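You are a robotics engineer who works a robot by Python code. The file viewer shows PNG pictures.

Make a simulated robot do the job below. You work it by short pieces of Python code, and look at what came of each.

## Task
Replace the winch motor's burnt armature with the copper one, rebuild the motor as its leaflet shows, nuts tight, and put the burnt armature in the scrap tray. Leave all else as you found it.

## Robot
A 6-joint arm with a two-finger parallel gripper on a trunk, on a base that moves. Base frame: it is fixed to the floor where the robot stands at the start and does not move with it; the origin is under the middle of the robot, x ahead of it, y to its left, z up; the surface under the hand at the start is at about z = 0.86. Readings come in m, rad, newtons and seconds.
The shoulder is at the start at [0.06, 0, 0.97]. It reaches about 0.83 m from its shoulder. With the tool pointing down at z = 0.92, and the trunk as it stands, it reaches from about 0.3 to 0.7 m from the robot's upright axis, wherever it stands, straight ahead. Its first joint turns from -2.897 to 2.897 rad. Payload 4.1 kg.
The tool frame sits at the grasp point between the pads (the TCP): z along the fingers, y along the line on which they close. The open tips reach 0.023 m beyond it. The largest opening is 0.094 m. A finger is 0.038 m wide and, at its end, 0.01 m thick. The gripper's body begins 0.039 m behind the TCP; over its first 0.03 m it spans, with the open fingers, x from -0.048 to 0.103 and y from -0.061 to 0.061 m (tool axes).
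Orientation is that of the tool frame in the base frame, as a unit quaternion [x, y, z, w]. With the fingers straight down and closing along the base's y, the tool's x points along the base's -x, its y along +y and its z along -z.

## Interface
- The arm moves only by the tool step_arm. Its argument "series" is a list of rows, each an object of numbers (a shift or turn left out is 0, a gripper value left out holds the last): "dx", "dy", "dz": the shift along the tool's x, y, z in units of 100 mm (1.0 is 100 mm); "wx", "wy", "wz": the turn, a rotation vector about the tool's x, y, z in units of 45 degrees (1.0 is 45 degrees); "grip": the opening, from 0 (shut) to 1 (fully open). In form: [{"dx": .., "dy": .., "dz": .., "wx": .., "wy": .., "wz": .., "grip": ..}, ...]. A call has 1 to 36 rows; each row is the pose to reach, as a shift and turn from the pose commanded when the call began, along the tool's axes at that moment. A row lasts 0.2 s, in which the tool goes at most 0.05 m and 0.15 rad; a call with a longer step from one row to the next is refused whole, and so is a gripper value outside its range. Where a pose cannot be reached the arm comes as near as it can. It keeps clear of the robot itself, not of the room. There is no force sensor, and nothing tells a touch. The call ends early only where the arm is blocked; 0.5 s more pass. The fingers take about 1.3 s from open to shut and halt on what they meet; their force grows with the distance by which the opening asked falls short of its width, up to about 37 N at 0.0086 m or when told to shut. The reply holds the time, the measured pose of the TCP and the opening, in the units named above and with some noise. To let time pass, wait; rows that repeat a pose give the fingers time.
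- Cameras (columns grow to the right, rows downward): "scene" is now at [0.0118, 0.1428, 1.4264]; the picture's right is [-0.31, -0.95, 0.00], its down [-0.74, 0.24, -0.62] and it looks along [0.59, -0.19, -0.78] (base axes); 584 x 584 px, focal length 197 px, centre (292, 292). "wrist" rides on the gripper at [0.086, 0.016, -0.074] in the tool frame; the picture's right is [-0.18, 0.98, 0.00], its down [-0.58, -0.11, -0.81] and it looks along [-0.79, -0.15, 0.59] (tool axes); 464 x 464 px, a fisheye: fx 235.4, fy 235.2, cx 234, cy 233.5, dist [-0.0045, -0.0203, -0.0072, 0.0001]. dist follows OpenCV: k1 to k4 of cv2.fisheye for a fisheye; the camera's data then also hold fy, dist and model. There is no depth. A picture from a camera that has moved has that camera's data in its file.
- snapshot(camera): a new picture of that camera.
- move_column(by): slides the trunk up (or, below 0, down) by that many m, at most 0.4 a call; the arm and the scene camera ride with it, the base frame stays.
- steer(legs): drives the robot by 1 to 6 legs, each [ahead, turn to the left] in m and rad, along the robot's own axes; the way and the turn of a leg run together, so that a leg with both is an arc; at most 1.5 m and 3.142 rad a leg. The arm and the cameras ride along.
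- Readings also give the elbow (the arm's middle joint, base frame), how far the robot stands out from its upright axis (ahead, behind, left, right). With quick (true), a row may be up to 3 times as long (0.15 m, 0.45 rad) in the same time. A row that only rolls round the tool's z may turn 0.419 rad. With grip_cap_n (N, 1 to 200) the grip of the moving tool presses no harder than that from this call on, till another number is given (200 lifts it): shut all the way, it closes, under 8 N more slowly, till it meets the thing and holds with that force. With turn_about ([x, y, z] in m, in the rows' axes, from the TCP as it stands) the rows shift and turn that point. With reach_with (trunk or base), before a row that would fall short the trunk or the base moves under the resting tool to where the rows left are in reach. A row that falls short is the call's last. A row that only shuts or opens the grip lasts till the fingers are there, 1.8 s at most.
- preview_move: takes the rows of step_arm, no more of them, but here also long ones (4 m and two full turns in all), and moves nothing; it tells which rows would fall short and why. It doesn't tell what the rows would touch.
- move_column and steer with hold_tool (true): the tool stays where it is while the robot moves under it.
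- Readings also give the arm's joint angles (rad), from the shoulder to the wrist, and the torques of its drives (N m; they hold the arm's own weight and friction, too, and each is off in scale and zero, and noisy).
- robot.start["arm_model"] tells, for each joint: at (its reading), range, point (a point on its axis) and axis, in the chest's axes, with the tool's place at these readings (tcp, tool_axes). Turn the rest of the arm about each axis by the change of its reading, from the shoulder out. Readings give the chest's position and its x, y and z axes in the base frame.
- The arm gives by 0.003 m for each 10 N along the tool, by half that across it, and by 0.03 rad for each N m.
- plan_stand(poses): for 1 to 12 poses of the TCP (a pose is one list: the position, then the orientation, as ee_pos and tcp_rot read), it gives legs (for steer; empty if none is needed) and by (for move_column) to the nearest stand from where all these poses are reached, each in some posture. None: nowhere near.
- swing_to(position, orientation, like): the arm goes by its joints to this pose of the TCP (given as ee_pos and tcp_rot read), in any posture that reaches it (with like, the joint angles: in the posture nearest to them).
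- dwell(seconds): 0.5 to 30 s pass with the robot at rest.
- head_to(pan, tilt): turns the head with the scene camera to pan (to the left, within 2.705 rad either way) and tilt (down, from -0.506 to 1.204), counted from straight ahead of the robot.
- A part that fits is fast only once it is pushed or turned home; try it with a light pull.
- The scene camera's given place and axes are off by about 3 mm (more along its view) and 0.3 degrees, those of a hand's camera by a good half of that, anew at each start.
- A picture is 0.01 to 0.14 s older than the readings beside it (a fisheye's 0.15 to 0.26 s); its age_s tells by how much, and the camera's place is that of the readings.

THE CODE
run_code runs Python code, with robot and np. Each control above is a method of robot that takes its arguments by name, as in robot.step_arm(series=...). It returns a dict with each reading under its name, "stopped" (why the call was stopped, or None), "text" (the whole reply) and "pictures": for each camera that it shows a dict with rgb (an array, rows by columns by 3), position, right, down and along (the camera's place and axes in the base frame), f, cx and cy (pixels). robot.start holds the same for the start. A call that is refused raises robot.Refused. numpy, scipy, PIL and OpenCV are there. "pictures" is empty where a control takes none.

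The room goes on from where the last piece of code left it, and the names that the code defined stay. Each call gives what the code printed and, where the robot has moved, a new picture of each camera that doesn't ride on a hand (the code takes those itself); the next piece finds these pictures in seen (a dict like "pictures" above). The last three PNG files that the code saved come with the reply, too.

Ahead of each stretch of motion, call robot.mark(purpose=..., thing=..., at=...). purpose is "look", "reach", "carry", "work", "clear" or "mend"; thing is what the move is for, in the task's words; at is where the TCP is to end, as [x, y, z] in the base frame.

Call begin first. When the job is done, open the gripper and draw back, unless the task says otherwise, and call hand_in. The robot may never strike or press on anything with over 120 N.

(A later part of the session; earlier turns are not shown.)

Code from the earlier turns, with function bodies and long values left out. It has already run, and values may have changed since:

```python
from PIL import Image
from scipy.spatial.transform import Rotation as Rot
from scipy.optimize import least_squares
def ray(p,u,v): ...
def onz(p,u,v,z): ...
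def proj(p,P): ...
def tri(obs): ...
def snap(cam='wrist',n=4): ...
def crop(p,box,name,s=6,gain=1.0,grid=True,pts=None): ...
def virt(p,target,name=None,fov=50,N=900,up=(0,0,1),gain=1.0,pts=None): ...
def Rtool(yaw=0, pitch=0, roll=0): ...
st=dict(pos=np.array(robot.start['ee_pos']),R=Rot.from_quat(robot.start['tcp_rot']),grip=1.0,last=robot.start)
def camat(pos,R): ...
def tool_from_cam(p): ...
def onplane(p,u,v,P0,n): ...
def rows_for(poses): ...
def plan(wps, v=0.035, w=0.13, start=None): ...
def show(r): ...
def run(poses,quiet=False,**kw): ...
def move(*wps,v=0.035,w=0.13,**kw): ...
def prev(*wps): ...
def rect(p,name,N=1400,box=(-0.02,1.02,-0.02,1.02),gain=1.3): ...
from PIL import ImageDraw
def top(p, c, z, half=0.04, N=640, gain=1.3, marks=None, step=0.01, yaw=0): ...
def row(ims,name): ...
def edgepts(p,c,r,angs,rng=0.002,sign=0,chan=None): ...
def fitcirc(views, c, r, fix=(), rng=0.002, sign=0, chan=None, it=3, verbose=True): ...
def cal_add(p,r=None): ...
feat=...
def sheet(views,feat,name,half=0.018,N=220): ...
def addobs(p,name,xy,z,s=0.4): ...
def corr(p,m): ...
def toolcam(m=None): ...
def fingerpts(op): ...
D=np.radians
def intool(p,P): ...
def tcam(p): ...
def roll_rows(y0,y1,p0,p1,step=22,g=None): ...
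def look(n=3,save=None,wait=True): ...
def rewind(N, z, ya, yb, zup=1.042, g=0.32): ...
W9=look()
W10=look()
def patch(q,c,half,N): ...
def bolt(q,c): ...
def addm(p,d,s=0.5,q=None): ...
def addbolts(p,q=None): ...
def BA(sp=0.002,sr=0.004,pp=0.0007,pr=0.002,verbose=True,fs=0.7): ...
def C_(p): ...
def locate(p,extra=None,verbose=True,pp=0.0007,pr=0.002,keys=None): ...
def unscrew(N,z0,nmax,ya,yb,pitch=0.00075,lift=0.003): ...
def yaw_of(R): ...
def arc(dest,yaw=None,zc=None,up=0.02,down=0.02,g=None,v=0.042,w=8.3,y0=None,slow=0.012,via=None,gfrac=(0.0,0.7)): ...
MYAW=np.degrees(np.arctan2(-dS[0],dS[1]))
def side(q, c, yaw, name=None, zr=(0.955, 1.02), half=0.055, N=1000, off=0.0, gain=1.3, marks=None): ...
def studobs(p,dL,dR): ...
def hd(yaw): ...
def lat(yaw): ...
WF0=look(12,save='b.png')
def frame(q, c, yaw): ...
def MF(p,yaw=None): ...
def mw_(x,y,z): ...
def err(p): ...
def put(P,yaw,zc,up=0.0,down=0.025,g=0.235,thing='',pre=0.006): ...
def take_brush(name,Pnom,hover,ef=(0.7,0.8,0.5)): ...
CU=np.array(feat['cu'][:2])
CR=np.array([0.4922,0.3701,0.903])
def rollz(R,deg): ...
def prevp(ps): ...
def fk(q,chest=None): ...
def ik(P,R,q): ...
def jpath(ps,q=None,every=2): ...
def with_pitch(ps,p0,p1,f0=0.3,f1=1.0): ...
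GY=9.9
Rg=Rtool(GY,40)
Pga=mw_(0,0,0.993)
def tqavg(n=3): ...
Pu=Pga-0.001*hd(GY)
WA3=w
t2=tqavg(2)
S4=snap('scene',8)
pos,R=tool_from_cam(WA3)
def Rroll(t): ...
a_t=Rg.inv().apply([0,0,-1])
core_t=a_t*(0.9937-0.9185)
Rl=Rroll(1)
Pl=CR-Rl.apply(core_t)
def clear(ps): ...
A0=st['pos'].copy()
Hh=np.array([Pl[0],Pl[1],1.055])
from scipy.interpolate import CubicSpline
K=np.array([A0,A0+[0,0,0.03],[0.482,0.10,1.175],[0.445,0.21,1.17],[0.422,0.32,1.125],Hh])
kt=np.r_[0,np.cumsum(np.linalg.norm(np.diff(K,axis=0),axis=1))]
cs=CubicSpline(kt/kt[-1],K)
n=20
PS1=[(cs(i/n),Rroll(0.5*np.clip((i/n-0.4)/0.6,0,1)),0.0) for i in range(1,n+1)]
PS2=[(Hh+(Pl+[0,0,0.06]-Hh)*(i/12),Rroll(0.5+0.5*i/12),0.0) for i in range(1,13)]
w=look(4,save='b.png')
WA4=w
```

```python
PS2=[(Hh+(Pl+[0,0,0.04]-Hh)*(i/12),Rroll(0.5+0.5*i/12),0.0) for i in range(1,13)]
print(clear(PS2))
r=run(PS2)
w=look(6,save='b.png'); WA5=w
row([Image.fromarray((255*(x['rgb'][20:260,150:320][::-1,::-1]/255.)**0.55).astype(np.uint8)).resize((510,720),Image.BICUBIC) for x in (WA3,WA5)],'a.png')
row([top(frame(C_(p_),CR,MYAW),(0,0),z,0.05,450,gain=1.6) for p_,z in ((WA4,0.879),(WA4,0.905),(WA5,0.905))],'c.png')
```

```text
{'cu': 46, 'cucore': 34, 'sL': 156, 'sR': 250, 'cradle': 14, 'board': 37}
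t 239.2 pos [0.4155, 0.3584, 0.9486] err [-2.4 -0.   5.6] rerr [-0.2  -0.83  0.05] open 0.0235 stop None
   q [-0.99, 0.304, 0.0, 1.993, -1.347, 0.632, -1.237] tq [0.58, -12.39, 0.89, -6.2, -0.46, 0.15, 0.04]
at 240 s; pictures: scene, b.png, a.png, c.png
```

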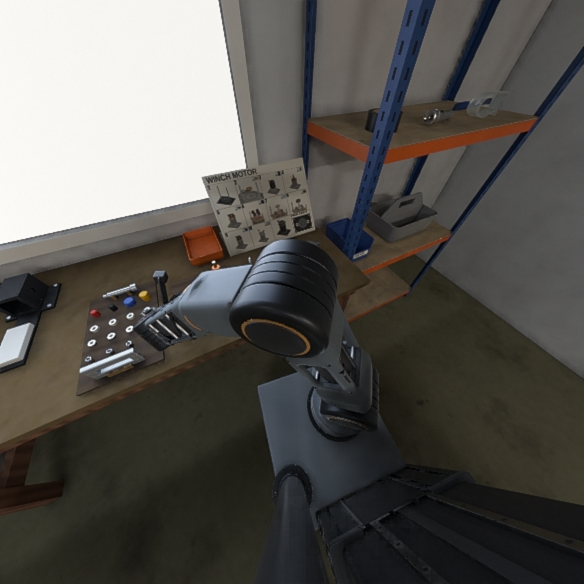

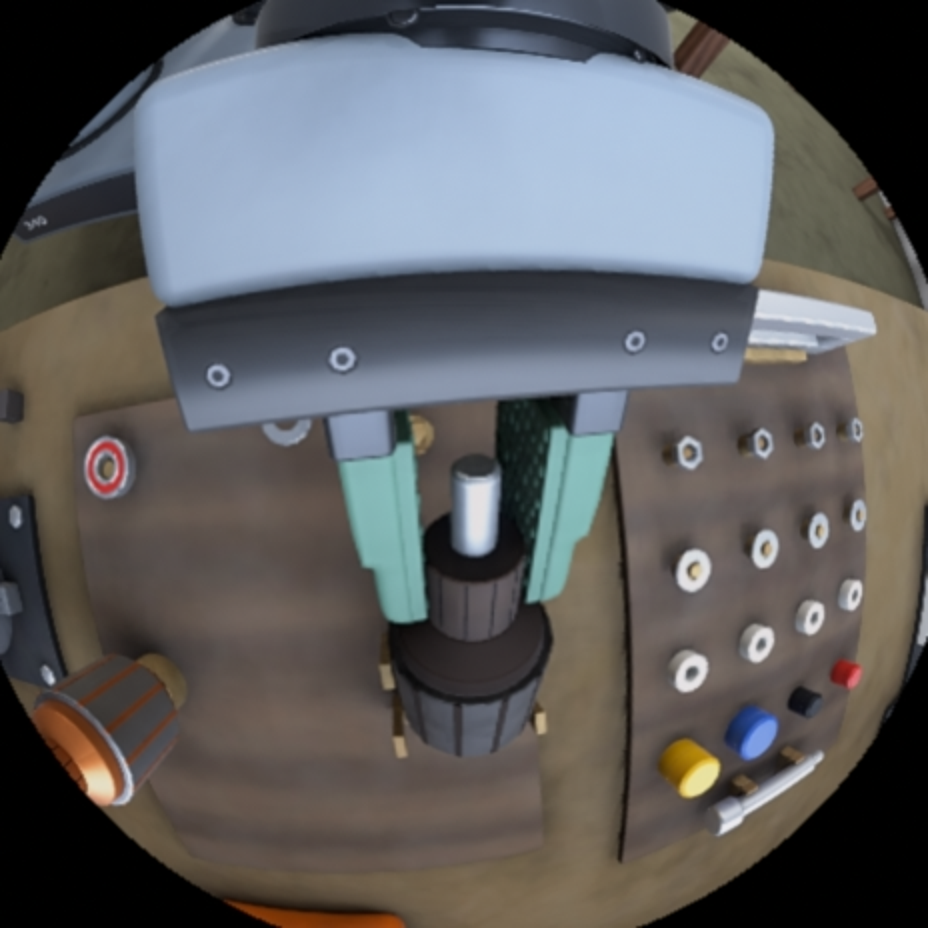

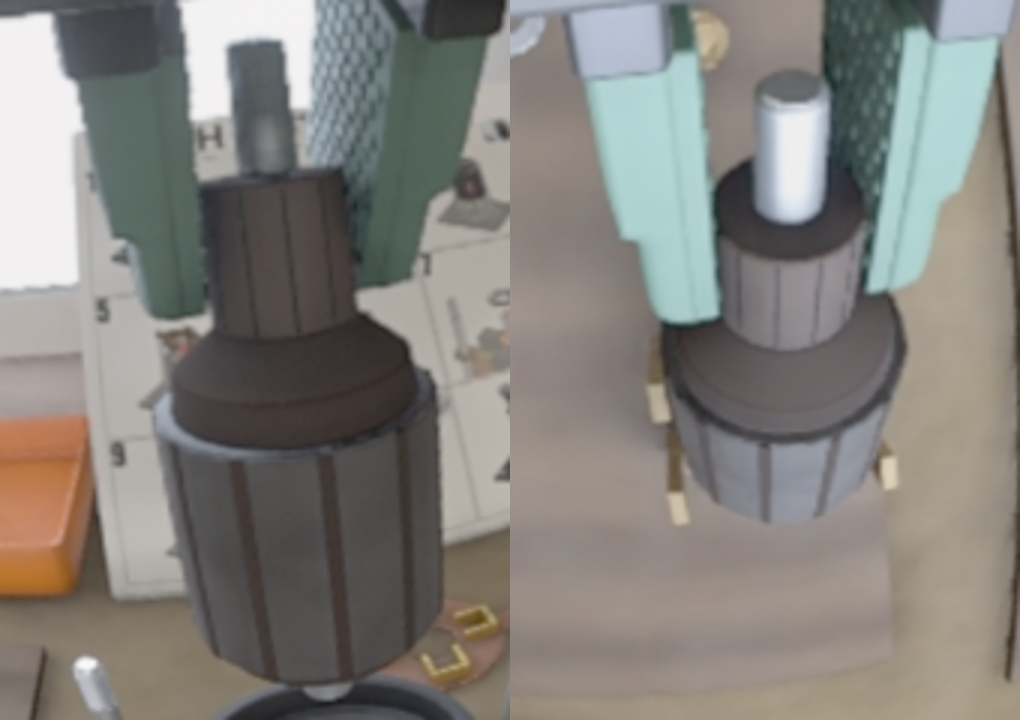

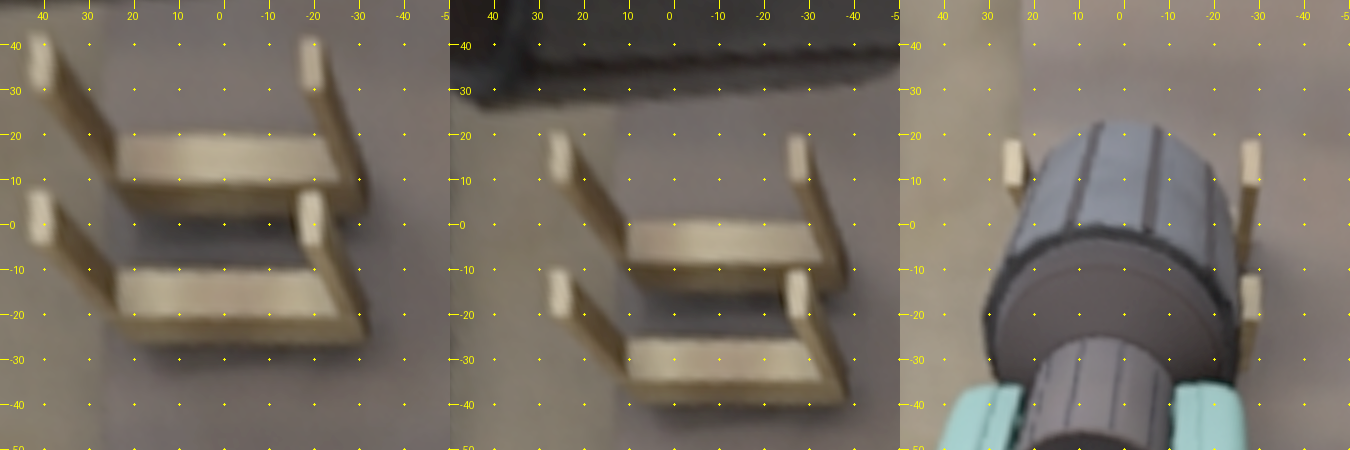

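```python
PROF=[(0,0.004),(0.001,0.005),(0.0222,0.005),(0.0222,0.012),(0.046,0.012),(0.056,0.0195),(0.062,0.0195),(0.062,0.024),(0.111,0.024),(0.137,0.004)]
def arm_pts(T,a,prof=PROF,n=36):
    a=np.array(a)/np.linalg.norm(a); u=np.cross(a,[0.01,1,0.02]);u/=np.linalg.norm(u);v=np.cross(a,u); t=np.linspace(0,2*np.pi,n,endpoint=False)[:,None]
    return np.vstack([np.array(T)+a*s+r*(np.cos(t)*u+np.sin(t)*v) for s,r in prof])
crop(WA5,(180,75,285,250),'a.png',7,1.7)
tc=tcam(WA3); T0=-a_t*(1.007-0.9937)
crop(WA3,(160,20,280,260),'b.png',5,1.9,pts=proj(tc,arm_pts(T0,a_t)))
```

```text
at 240 s; pictures: a.png, b.png
```

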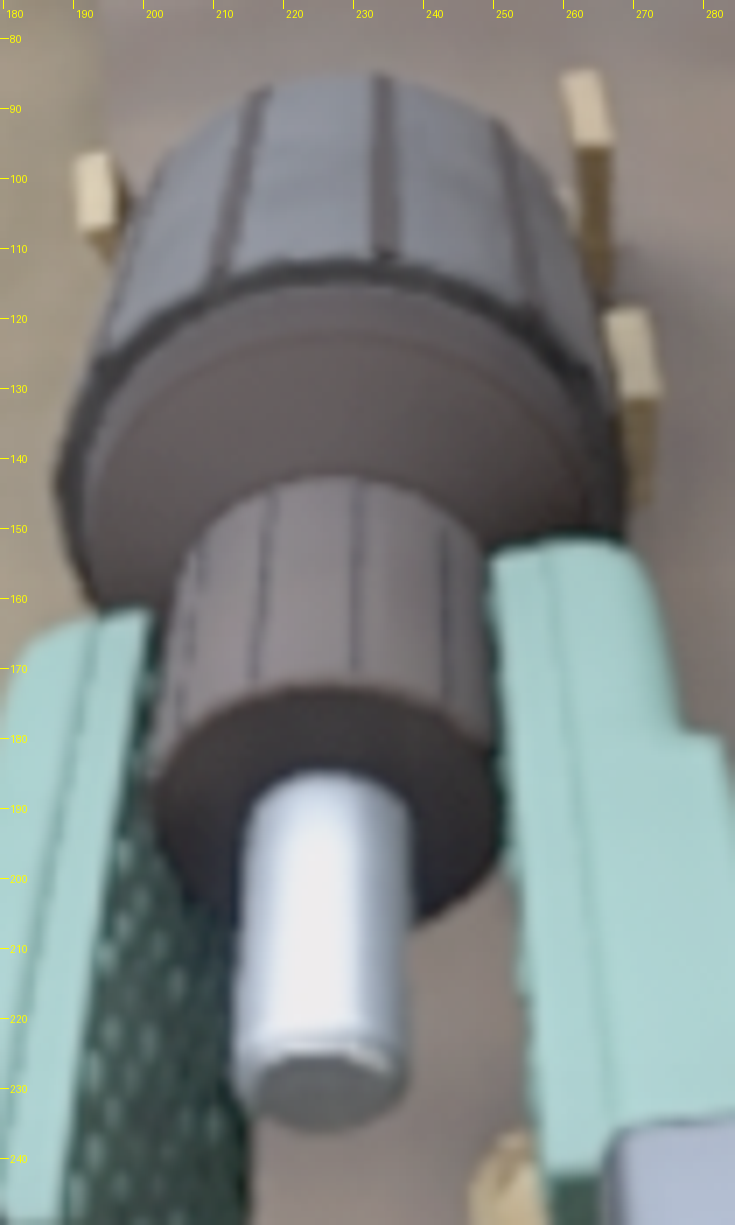

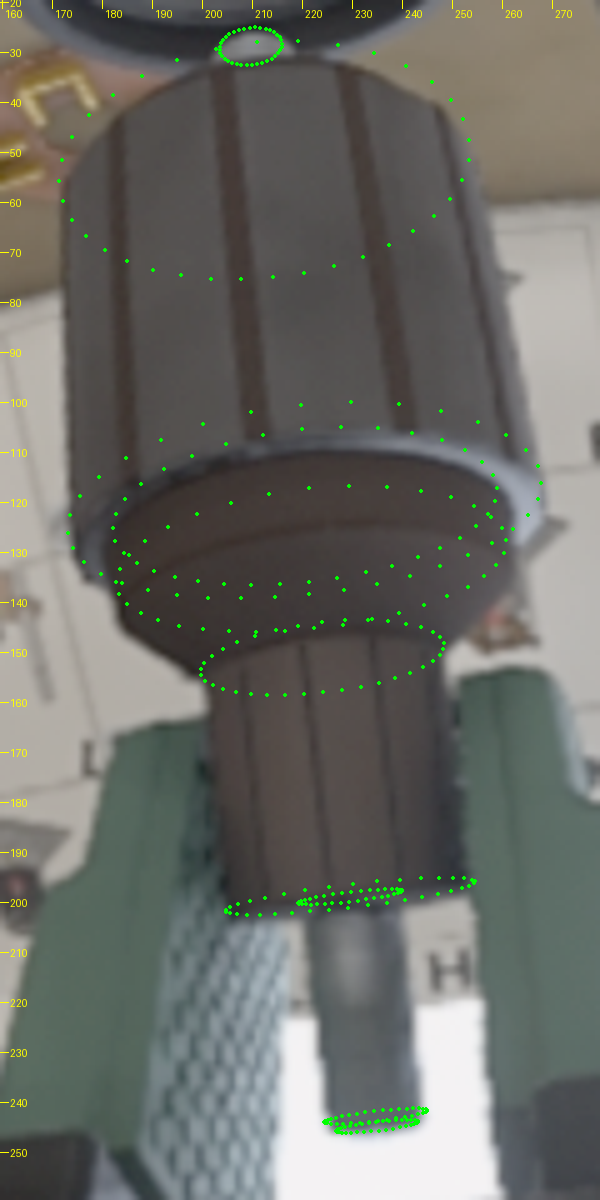

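```python
PROF=[(0,0.004),(0.001,0.005),(0.0222,0.005),(0.0222,0.012),(0.045,0.012),(0.053,0.0195),(0.0595,0.0195),(0.0595,0.0237),(0.109,0.0237),(0.137,0.004)]
def fit_arm(p,obs,x0):
    tc=tcam(p)
    def res(x):
        T=np.array([x[0],0,x[1]]); a=np.array([np.sin(x[2]),0,np.cos(x[2])]); o=[]
        for s,r,u,v in obs:
            m=proj(tc,arm_pts(T,a,[(s,r)],720)); o.append(np.hypot(m[:,0]-u,m[:,1]-v).min())
        return np.array(o)
    s=least_squares(res,x0,x_scale=[0.001,0.001,0.02],diff_step=1e-3); x=s.x; print(x,np.degrees(x[2]),np.round(s.fun,1))
    return np.array([x[0],0,x[1]]),np.array([np.sin(x[2]),0,np.cos(x[2])])
obs=[(0.0222,0.012,227,172),(0.045,0.012,227,142.5),(0.0595,0.0237,228,111.5),(0.109,0.0237,230,85),(0,0.004,225.5,236),(0,0.004,225.5,225.3),(0.0222,0.005,226,184.5),(0.0595,0.0237,187.5,143),(0.0595,0.0237,269,143),(0.0222,0.012,201,190),(0.0222,0.012,243,204)]
T,a=fit_arm(WA5,obs,[0.01,-0.012,0.1])
crop(WA5,(180,75,285,250),'a.png',7,1.7,pts=proj(tcam(WA5),arm_pts(T,a,PROF)))
pos,R=tool_from_cam(WA5); Rc=Rot.from_euler('z',-MYAW,degrees=True)
toC=lambda X_:Rc.apply(X_-[CR[0],CR[1],0])
Tw=toC(pos+R.apply(T)); aw=Rc.apply(R.apply(a)); print('TCP',toC(pos),'top',Tw,'axis',aw,np.degrees(np.arcsin(-aw[2])))
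def draw2d(states,name):
    im=Image.new('RGB',(1100,700),'white'); d=ImageDraw.Draw(im); px=lambda x,z:((x+0.17)*4000,(1.02-z)*4000)
    d.rectangle([px(-0.13,0.868),px(0.1,0.86)],outline='brown')
    for x in (-0.015,0.015): d.rectangle([px(x-0.005,0.879),px(x+0.005,0.868)],outline='black'); d.rectangle([px(x-0.005,0.905),px(x+0.005,0.879)],outline='gray')
    d.rectangle([px(-0.108,0.8815),px(-0.094,0.868)],outline='black')
    for (Tw,aw,P,R),col in zip(states,['red','blue','green']):
        nrm=np.array([-aw[2],aw[0]]); pr=PROF[:-1]+[(0.109,0.0195),(0.114,0.0195),(0.121,0.011),(0.121,0.005),(0.137,0.005)]
        for sg in (1,-1): d.line([px(*(Tw[[0,2]]+aw[[0,2]]*s+sg*r*nrm)) for s,r in pr],fill=col)
        for poly in ([(0.019,0.023),(-0.019,0.023),(-0.019,-0.039),(0.019,-0.039)],[(0.103,-0.039),(-0.048,-0.039),(-0.048,-0.069),(0.103,-0.069)]):
            d.polygon([px(*toC(P+R.apply([x,0,z]))[[0,2]]) for x,z in poly],outline=col)
    im.save(name)
draw2d([(Tw,aw,pos,R)],'b.png')
```

```text
[ 0.0111 -0.0162  0.0023] 0.13074846588005312 [0.2 1.1 0.4 0.8 0.3 1.  0.5 0.3 0.7 0.2 1.5]
TCP [-0.0783 -0.0006  0.9488] top [-0.0838 -0.0004  0.9677] axis [ 0.7754 -0.0051 -0.6314] 39.15663489647463
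at 240 s; pictures: a.png, b.png
```

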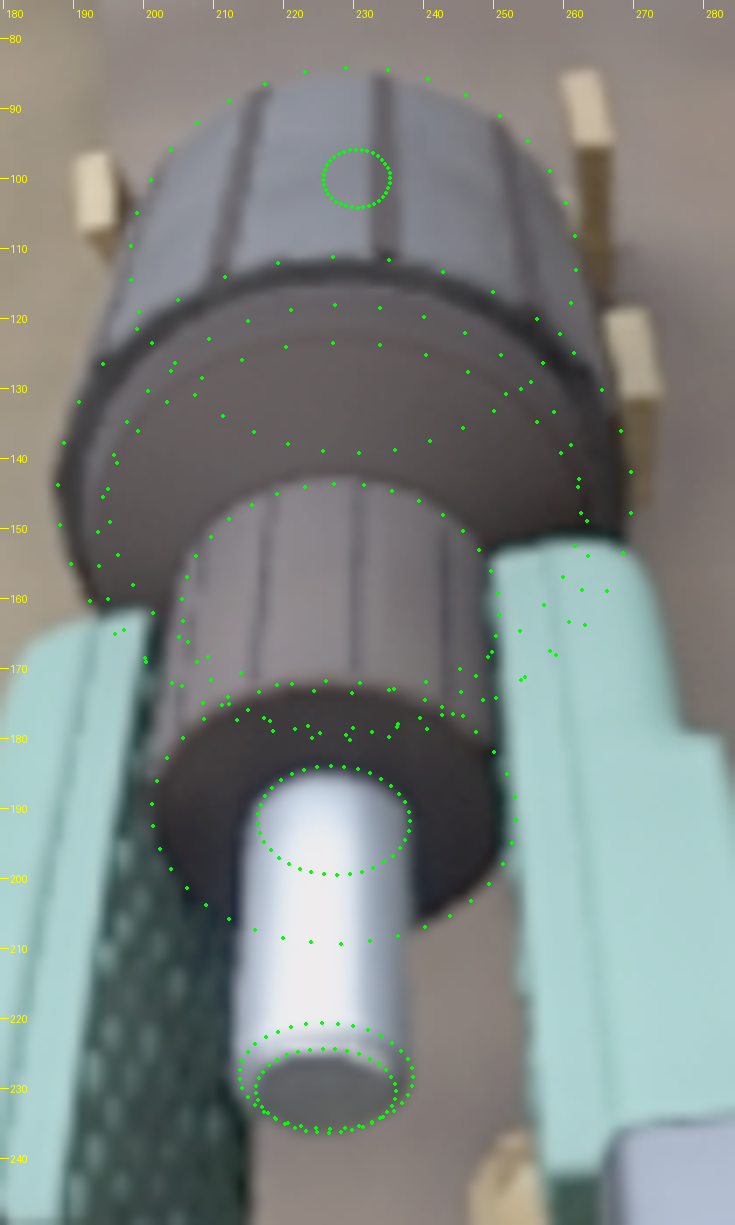

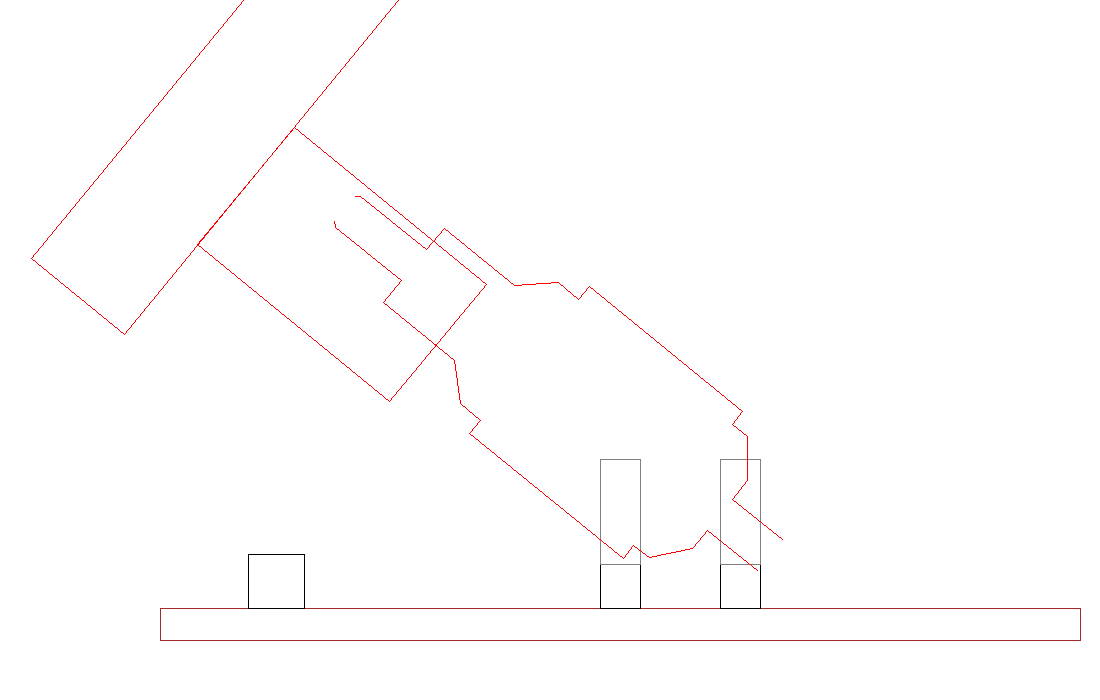

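```python
robot.mark(purpose='mend',thing='burnt armature',at=(Pl+[0,0,-0.004]).tolist())
r=move(dict(p=st['pos']+[0,0,0.028],v=0.007))
w=look(6); WA6=w; show(st['last'])
crop(w,(180,75,285,250),'a.png',7,1.7,pts=proj(tcam(w),arm_pts(T,a,PROF)))
```

```text
t 241.0 pos [0.4192, 0.3577, 0.9717] err [ 1.3 -0.7  0.7] rerr [-0.1   0.41 -0.11] open 0.0235 stop None
   q [-0.981, 0.258, 0.0, 1.965, -1.23, 0.639, -1.374] tq [0.34, -18.2, 0.96, -10.32, -1.48, 0.49, 0.05]
t 241.5 pos [0.4191, 0.3577, 0.9716] err [ 1.2 -0.7  0.6] rerr [-0.09  0.31 -0.11] open 0.0235 stop None
   q [-0.981, 0.258, 0.0, 1.965, -1.232, 0.639, -1.372] tq [-0.08, -18.56, 1.01, -10.06, -1.44, 0.58, 0.05]
at 241 s; pictures: scene, a.png
```

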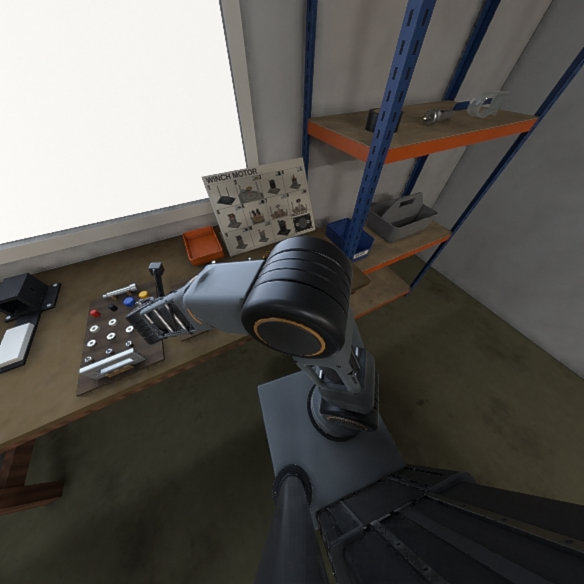

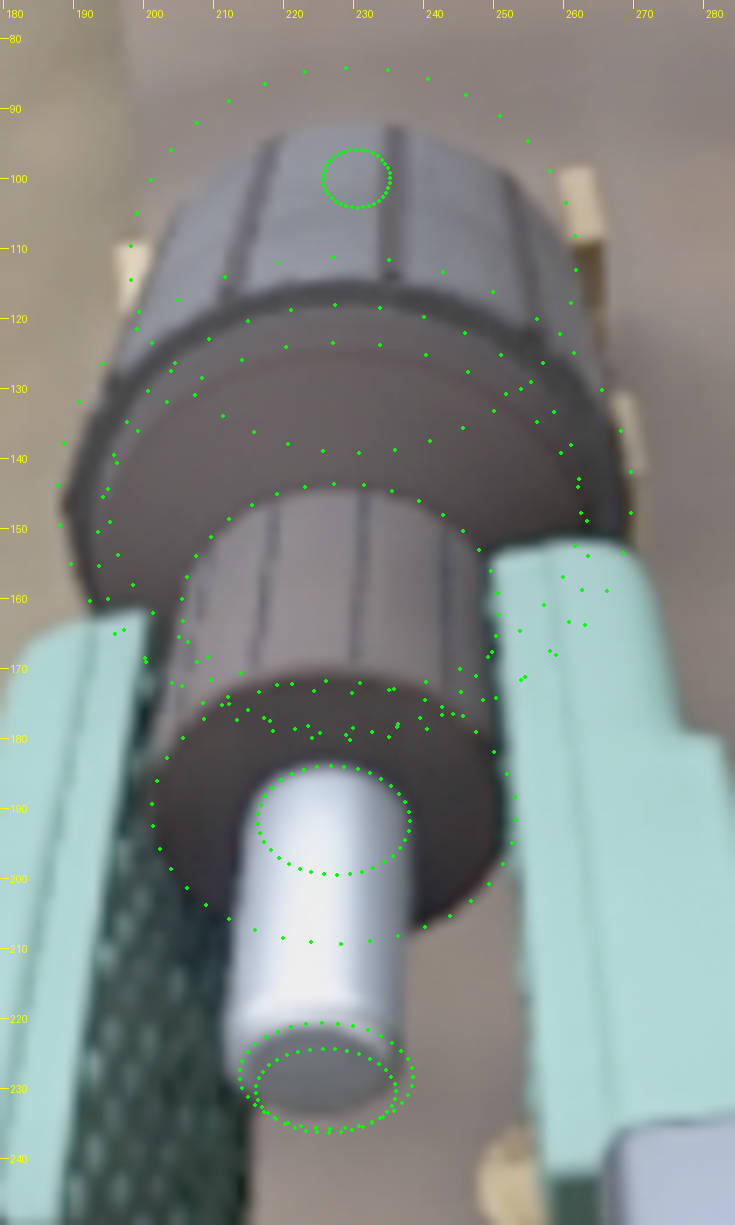

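```python
obs=[(0.0222,0.012,227,171),(0.045,0.012,228,144),(0.0595,0.0237,229,114.5),(0.109,0.0237,231,92.3),(0,0.004,224,233.5),(0,0.004,224,221.5),(0.0222,0.005,226,183.5),(0.0595,0.0237,188.5,146),(0.0595,0.0237,270,146),(0.0222,0.012,201,190),(0.0222,0.012,243,205)]
T2,a2=fit_arm(WA6,obs,[0.012,-0.016,-0.07])
pos,R=tool_from_cam(WA6); aw=Rc.apply(R.apply(a2)); th0=np.degrees(np.arcsin(-aw[2])); print(th0,toC(pos+R.apply(T2)))
Gt=T2+a2*0.030; print(Gt)
def tcp_for(th,Ex=0.020,dz=0):
    t=D(th); G=np.array([Ex-0.079*np.cos(t)+0.0237*np.sin(t),-0.0012,0.879+0.079*np.sin(t)+0.0237*np.cos(t)+dz])
    return Rc.inv().apply(G)+[CR[0],CR[1],0]-Rl.apply(Gt)
th0+=2
print(toC(st['pos']),toC(tcp_for(th0,dz=0.018)),toC(tcp_for(0)))
P_a=tcp_for(th0,dz=0.018); P_a[2]=max(P_a[2],st['pos'][2])
r=move(dict(p=P_a,v=0.012),dict(p=tcp_for(th0),v=0.006))
w=look(4); WA7=w; show(st['last'])
row([top(frame(C_(w),CR,MYAW),(0,0),0.905,0.06,600,gain=1.6)],'a.png')
crop(w,(180,75,285,250),'b.png',5,1.7,pts=proj(tcam(w),arm_pts(T2,a2,PROF)))
```

```text
[ 0.013  -0.0161 -0.0726] -4.1576004079651545 [0.8 1.3 0.3 0.9 0.6 0.8 0.4 0.8 0.  0.1 1.3]
44.37239726344402 [-0.0794 -0.002   0.992 ]
[0.0108 0.     0.0138]
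[-0.0752 -0.      0.971 ] [-0.0349 -0.0012  0.9711] [-0.0765 -0.0012  0.9033]
t 243.3 pos [0.457, 0.3631, 0.9524] err [-0.9 -0.4 -0.7] rerr [-0.1  -0.21 -0.01] open 0.0235 stop None
   q [-0.915, 0.367, 0.0, 1.88, -1.292, 0.583, -1.356] tq [-0.24, -20.48, 1.04, -9.58, -1.22, 0.59, 0.04]
t 243.8 pos [0.4571, 0.3631, 0.9524] err [-0.8 -0.4 -0.7] rerr [-0.05 -0.2  -0.11] open 0.0235 stop None
   q [-0.915, 0.367, 0.0, 1.88, -1.292, 0.583, -1.356] tq [0.02, -20.14, 0.9, -9.87, -1.14, 0.58, 0.0]
at 244 s; pictures: scene, a.png, b.png
```

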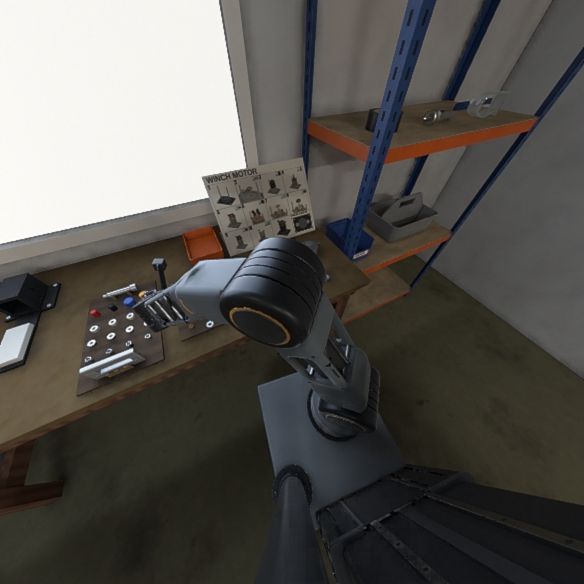

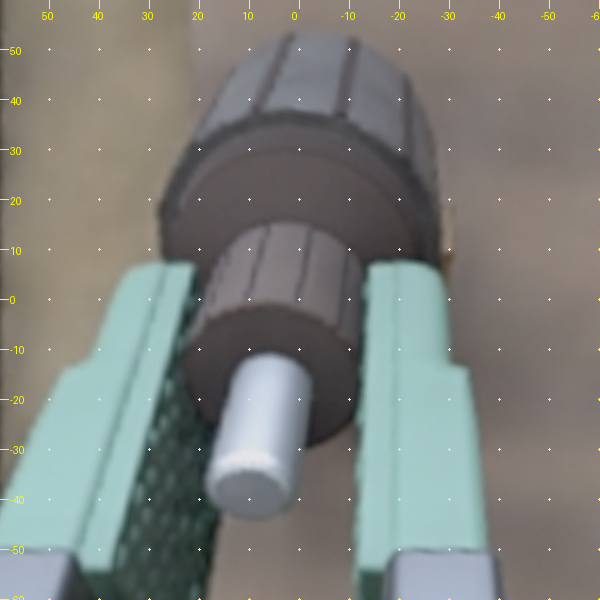

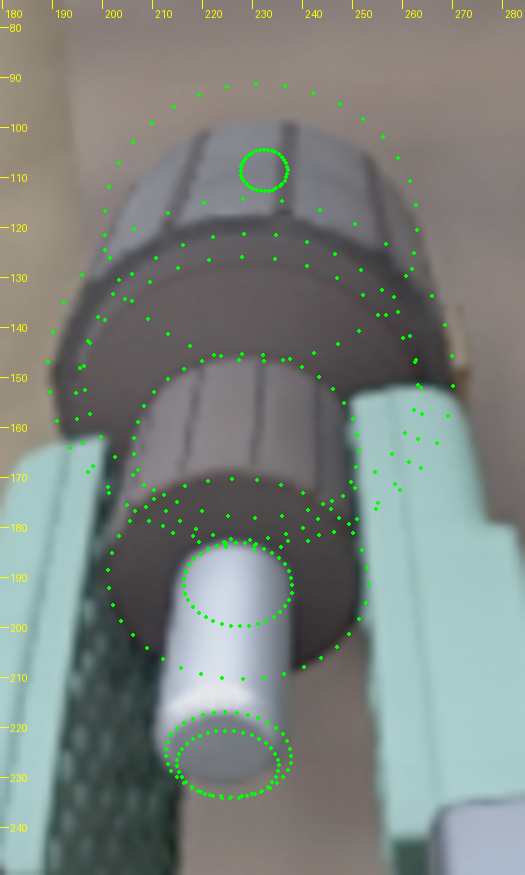

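```python
ps=[(tcp_for(th,dz=-0.0007),Rl,0.0) for th in np.linspace(th0,0,15)[1:]]
r=run(ps[:9]); w=look(3); WA8=w; show(st['last'])
print(Rc.apply(np.array(st['last']['ee_pos'])-st['pos']))
row([top(frame(C_(w),CR,MYAW),(0,0),0.905,0.07,700,gain=1.6)],'a.png')
crop(w,(160,30,300,270),'b.png',4,1.7)
```

```text
t 245.9 pos [0.4259, 0.3581, 0.9292] err [-0.8 -0.5  5.1] rerr [ 0.39 -1.82  0.03] open 0.0235 stop None
   q [-0.972, 0.353, 0.0, 1.998, -1.466, 0.613, -1.115] tq [0.23, -12.78, 1.08, -4.3, 0.09, 0.07, 0.0]
t 246.4 pos [0.4255, 0.358, 0.9288] err [-1.2 -0.6  4.7] rerr [ 0.32 -1.61  0.15] open 0.0235 stop None
   q [-0.972, 0.353, 0.0, 1.998, -1.461, 0.611, -1.121] tq [0.7, -13.26, 0.91, -4.83, 0.01, 0.24, -0.01]
[-0.0013 -0.0004  0.0047]
at 246 s; pictures: scene, a.png, b.png
```

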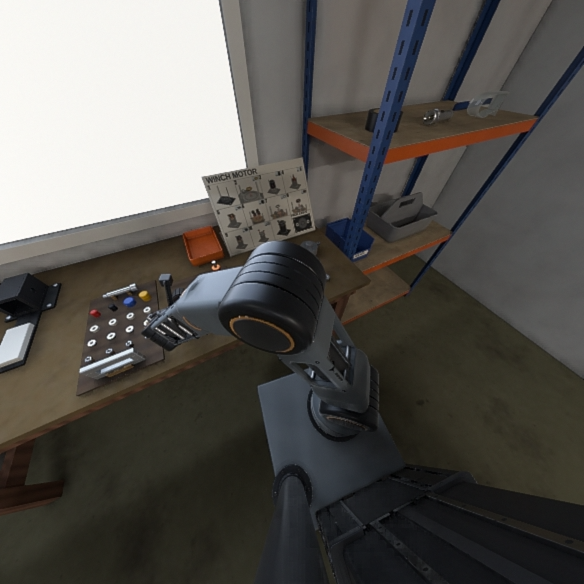

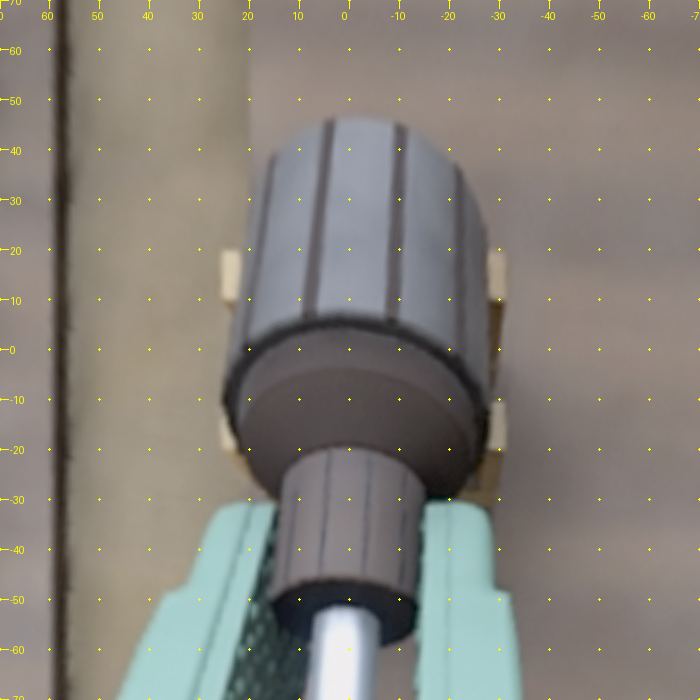

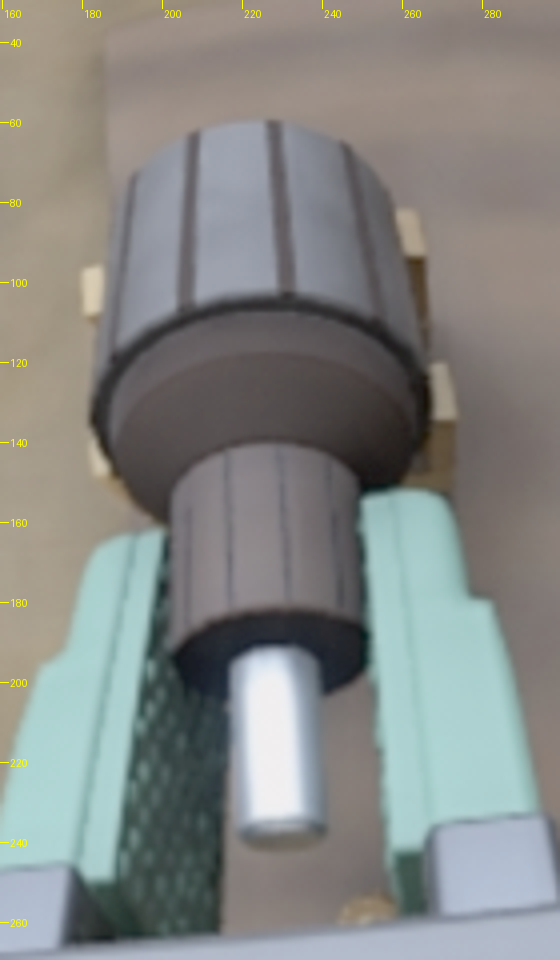

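```python
r=run(ps[9:]+[ps[-1]]); w=look(3); WA9=w; show(st['last'])
row([top(frame(C_(w),CR,MYAW),(-0.015,0),0.903,0.07,700,gain=1.6)],'a.png')
crop(w,(160,20,300,270),'b.png',4,1.7,pts=proj(tcam(w),arm_pts(Gt-a_t*0.03,a_t,PROF)))
```

```text
t 247.9 pos [0.4141, 0.3564, 0.9081] err [-2.7 -0.6  5.5] rerr [ 0.15 -1.58 -0.32] open 0.0235 stop None
   q [-0.995, 0.382, 0.0, 2.035, -1.536, 0.627, -1.005] tq [0.7, -12.95, 0.97, -5.91, -0.27, 0.03, -0.05]
t 248.4 pos [0.4142, 0.3564, 0.9077] err [-2.6 -0.6  5.1] rerr [ 0.21 -1.57 -0.17] open 0.0232 stop None
   q [-0.995, 0.382, 0.0, 2.035, -1.534, 0.623, -1.009] tq [0.54, -13.72, 0.99, -5.67, -0.3, 0.17, -0.07]
at 248 s; pictures: scene, a.png, b.png
```

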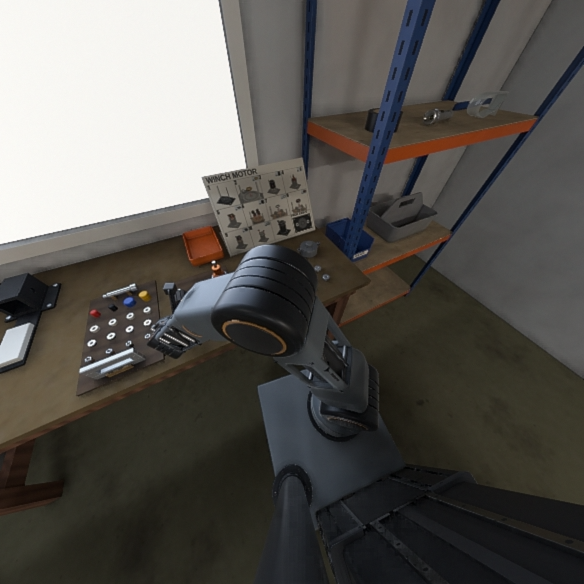

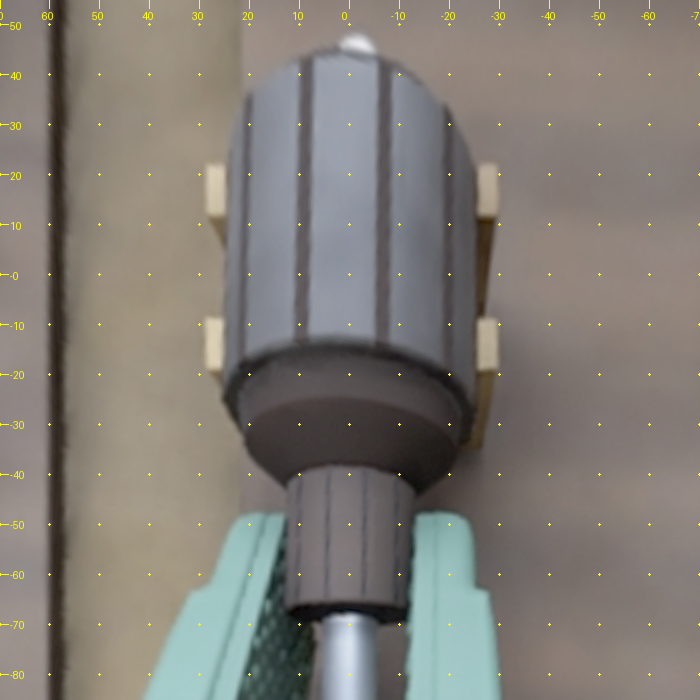

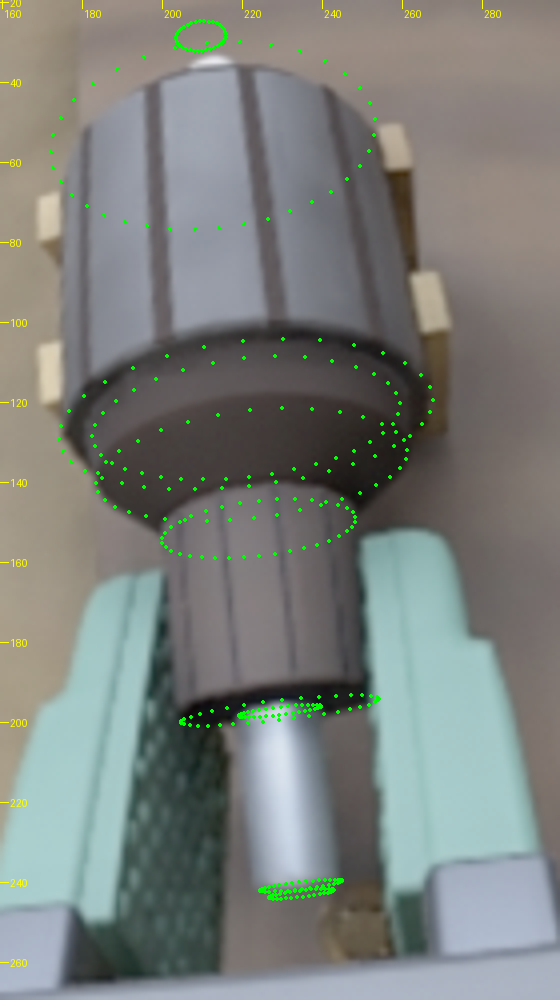

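```python
robot.mark(purpose='clear',thing='burnt armature',at=(st['pos']+[0,0,0.06]).tolist())
P0=st['pos'].copy()
r=run([(P0+[0,0,0.001],Rl,0.24),(P0+[0,0,0.001],Rl,0.36)])
w=look(3); WA10=w
row([top(frame(C_(w),CR,MYAW),(-0.015,0),0.903,0.07,600,gain=1.6)],'a.png')
Lk=mw_(0.045,0.045,1.075)
K=np.array([P0+[0,0,0.001],P0+[0,0,0.04],P0+[0.01,-0.005,0.11],[0.465,0.30,1.085],[0.51,0.21,1.09],Lk]); kt=np.r_[0,np.cumsum(np.linalg.norm(np.diff(K,axis=0),axis=1))]; cs=CubicSpline(kt/kt[-1],K)
n=28; PS=[]
for i in range(1,n+1):
    f=np.clip((i-2)/(n-2),0,1); e=(i/n)**0.8
    PS.append((cs(e),rollz(Rtool(MYAW,50*(1-np.clip(f*1.25,0,1))),-180*(1-f)),0.36))
print(max((PS[i][1].inv()*PS[i+1][1]).magnitude() for i in range(n-1)))
q=jpath(PS,every=3)
```

```text
t 249.9 pos [0.4175, 0.358, 0.9043] err [0.7 1.  0.7] rerr [ 0.04 -0.09 -0.06] open 0.0334 stop None
   q [-0.986, 0.391, 0.0, 2.025, -1.501, 0.606, -1.042] tq [-0.12, -14.79, 0.94, -5.61, -0.46, 0.56, 0.05]
0.12789874459610798
0 [0.416 0.357 0.931] [-0.98  0.33  2.01 -1.4   0.61 -1.17] 
3 [0.421 0.356 0.987] [-0.96  0.24  1.91 -1.01  0.65 -1.37] 
6 [0.433 0.346 1.032] [-0.89  0.2   1.77 -0.65  0.76 -1.42] 
9 [0.45  0.324 1.066] [-0.8   0.2   1.63 -0.4   0.91 -1.35] 
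12 [0.468 0.295 1.088] [-0.7   0.22  1.51 -0.24  1.07 -1.19] 
15 [0.486 0.262 1.095] [-0.59  0.26  1.41 -0.13  1.21 -0.99] 
18 [0.503 0.227 1.093] [-0.49  0.32  1.32 -0.05  1.35 -0.74] 
21 [0.517 0.192 1.086] [-0.4   0.39  1.24 -0.01  1.48 -0.48] 
24 [0.528 0.159 1.079] [-0.33  0.4   1.24 -0.    1.5  -0.19] 
27 [0.535 0.127 1.075] [-0.26  0.39  1.26 -0.    1.49  0.1 ]
at 250 s; pictures: scene, a.png
```

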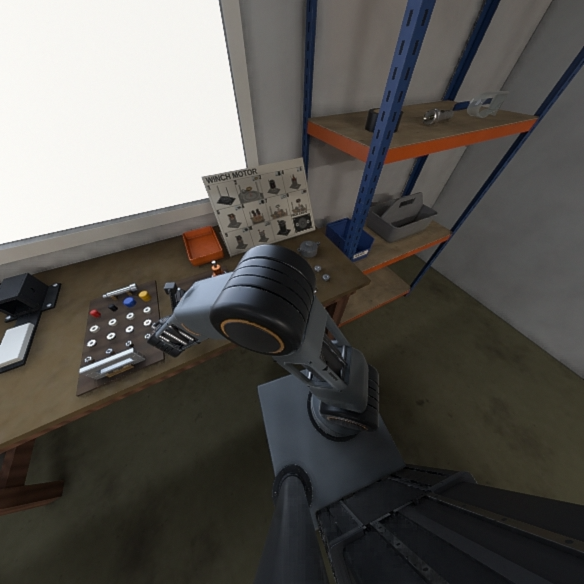

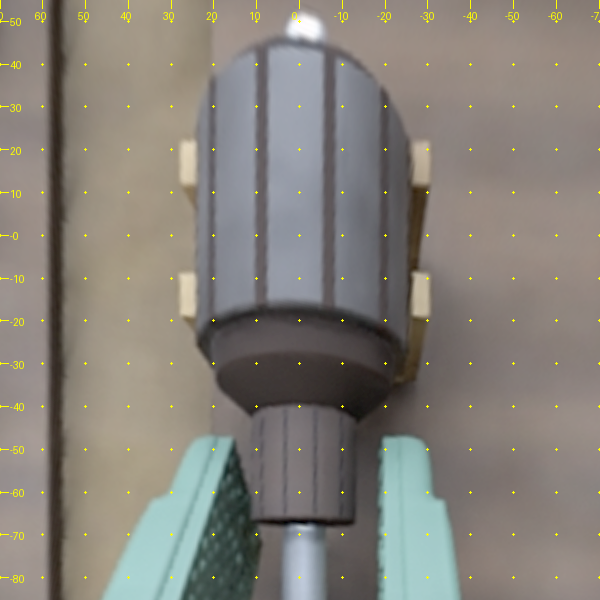

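```python
robot.mark(purpose='look',thing='brass washer in the housing',at=Lk.tolist())
r=run(PS); st['yaw']=MYAW
w=look(16,save='b.png'); locate(w); WH0=w
row([top(MF(w),(0,0),0.882,0.04,700,gain=2.6,step=0.005),top(MF(w),(0,0),0.9645,0.05,700,gain=2.0)],'a.png')
```

```text
t 256.5 pos [0.535, 0.1263, 1.0756] err [ 0.3 -1.2  0.6] rerr [ 0.21  0.25 -0.22] open 0.0334 stop None
   q [-0.258, 0.393, 0.0, 1.264, 0.003, 1.485, 0.106] tq [-0.22, -15.98, 0.93, -7.18, 0.01, 0.14, -0.01]
located with 3 cost 3.3 pos [ 534.5  127.1 1074.3] vis-cmd [-0.2 -0.4 -0.7] [0.23 0.03 0.03]
at 257 s; pictures: scene, b.png, a.png
```

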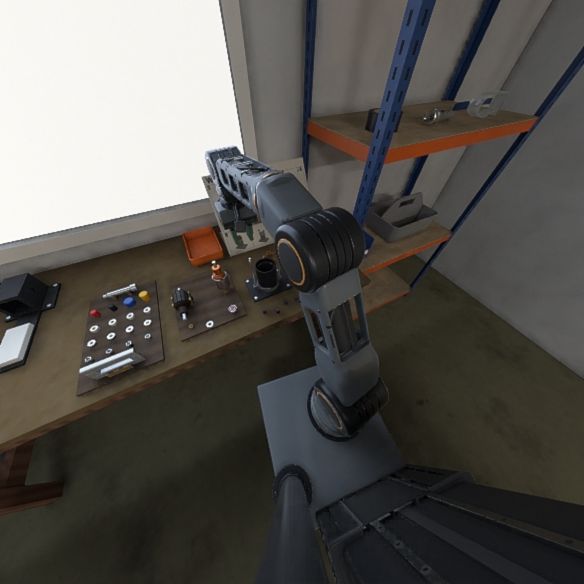

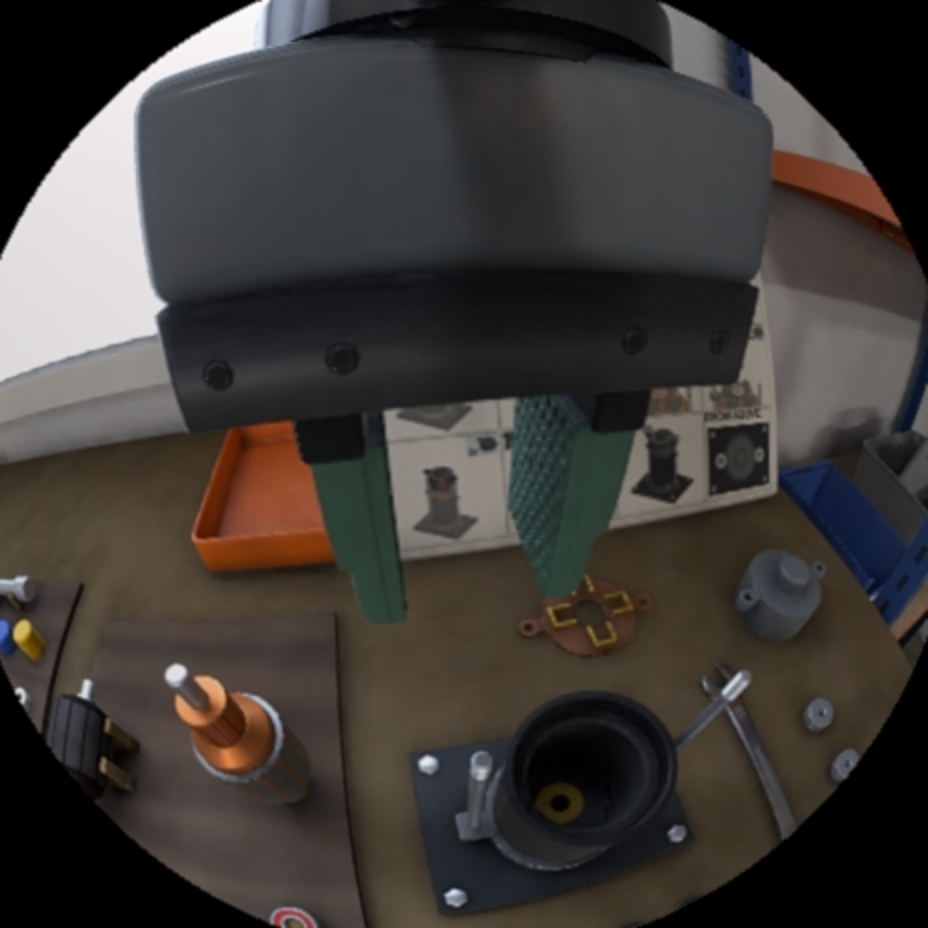

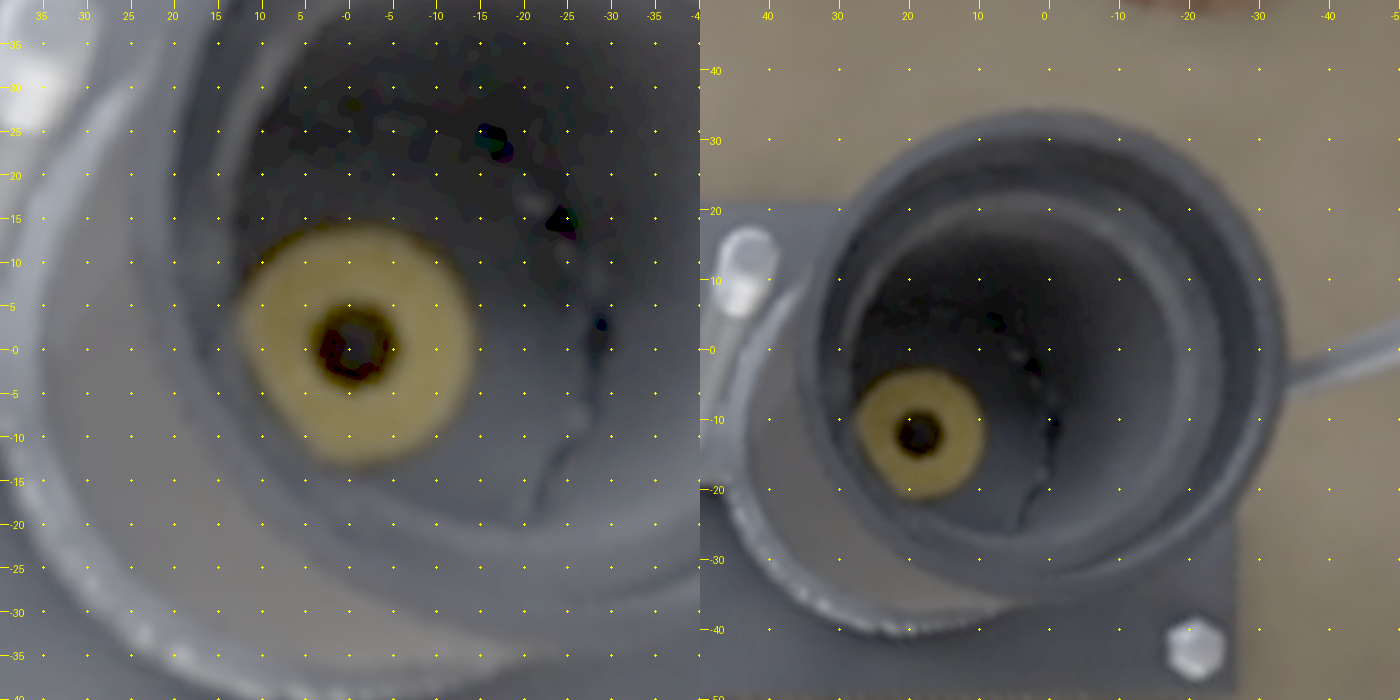

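```python
print(addbolts(WH0))
f1=fitcirc([C_(WH0),C_(W10),C_(WF0),C_(W9)],(*CU,0.9847),0.012,rng=0.0015)
f2=fitcirc([C_(WH0),C_(W10),C_(WF0),C_(W9)],(*CU,1.0068),0.0045,rng=0.0012,sign=-1)
robot.mark(purpose='reach',thing='copper armature',at=[*CU,0.990])
r=run(arc([CU[0]-0.0005,CU[1],1.036],zc=1.075,up=0,down=0.005))
w=look(8,save='b.png'); locate(w); WK0=w
row([top(C_(w),CU,0.9847,0.03,600,gain=1.2,step=0.005,marks=[(*CU,0.012)]),top(C_(w),CU,0.9475,0.03,600,gain=1.2,step=0.005,marks=[(*CU,0.0237)])],'a.png')
```

```text
['bFL', 'bFR', 'bBL']
circ [513.63 230.63 984.63  11.84] med res 0.21 192
circ [ 513.52  230.44 1006.55    4.73] med res 0.21 192
t 258.3 pos [0.5136, 0.2295, 1.0357] err [ 0.6 -0.5 -0.3] rerr [-0.12  0.11  0.01] open 0.0334 stop None
   q [-0.468, 0.457, 0.0, 1.283, 0.0, 1.401, 0.312] tq [0.49, -16.89, 1.0, -7.24, 0.18, 0.15, -0.03]
located with 3 cost 1.3 pos [ 513.4  228.9 1035.9] vis-cmd [ 0.4 -1.1 -0.1] [0.2  0.01 0.04]
at 259 s; pictures: scene, b.png, a.png
```

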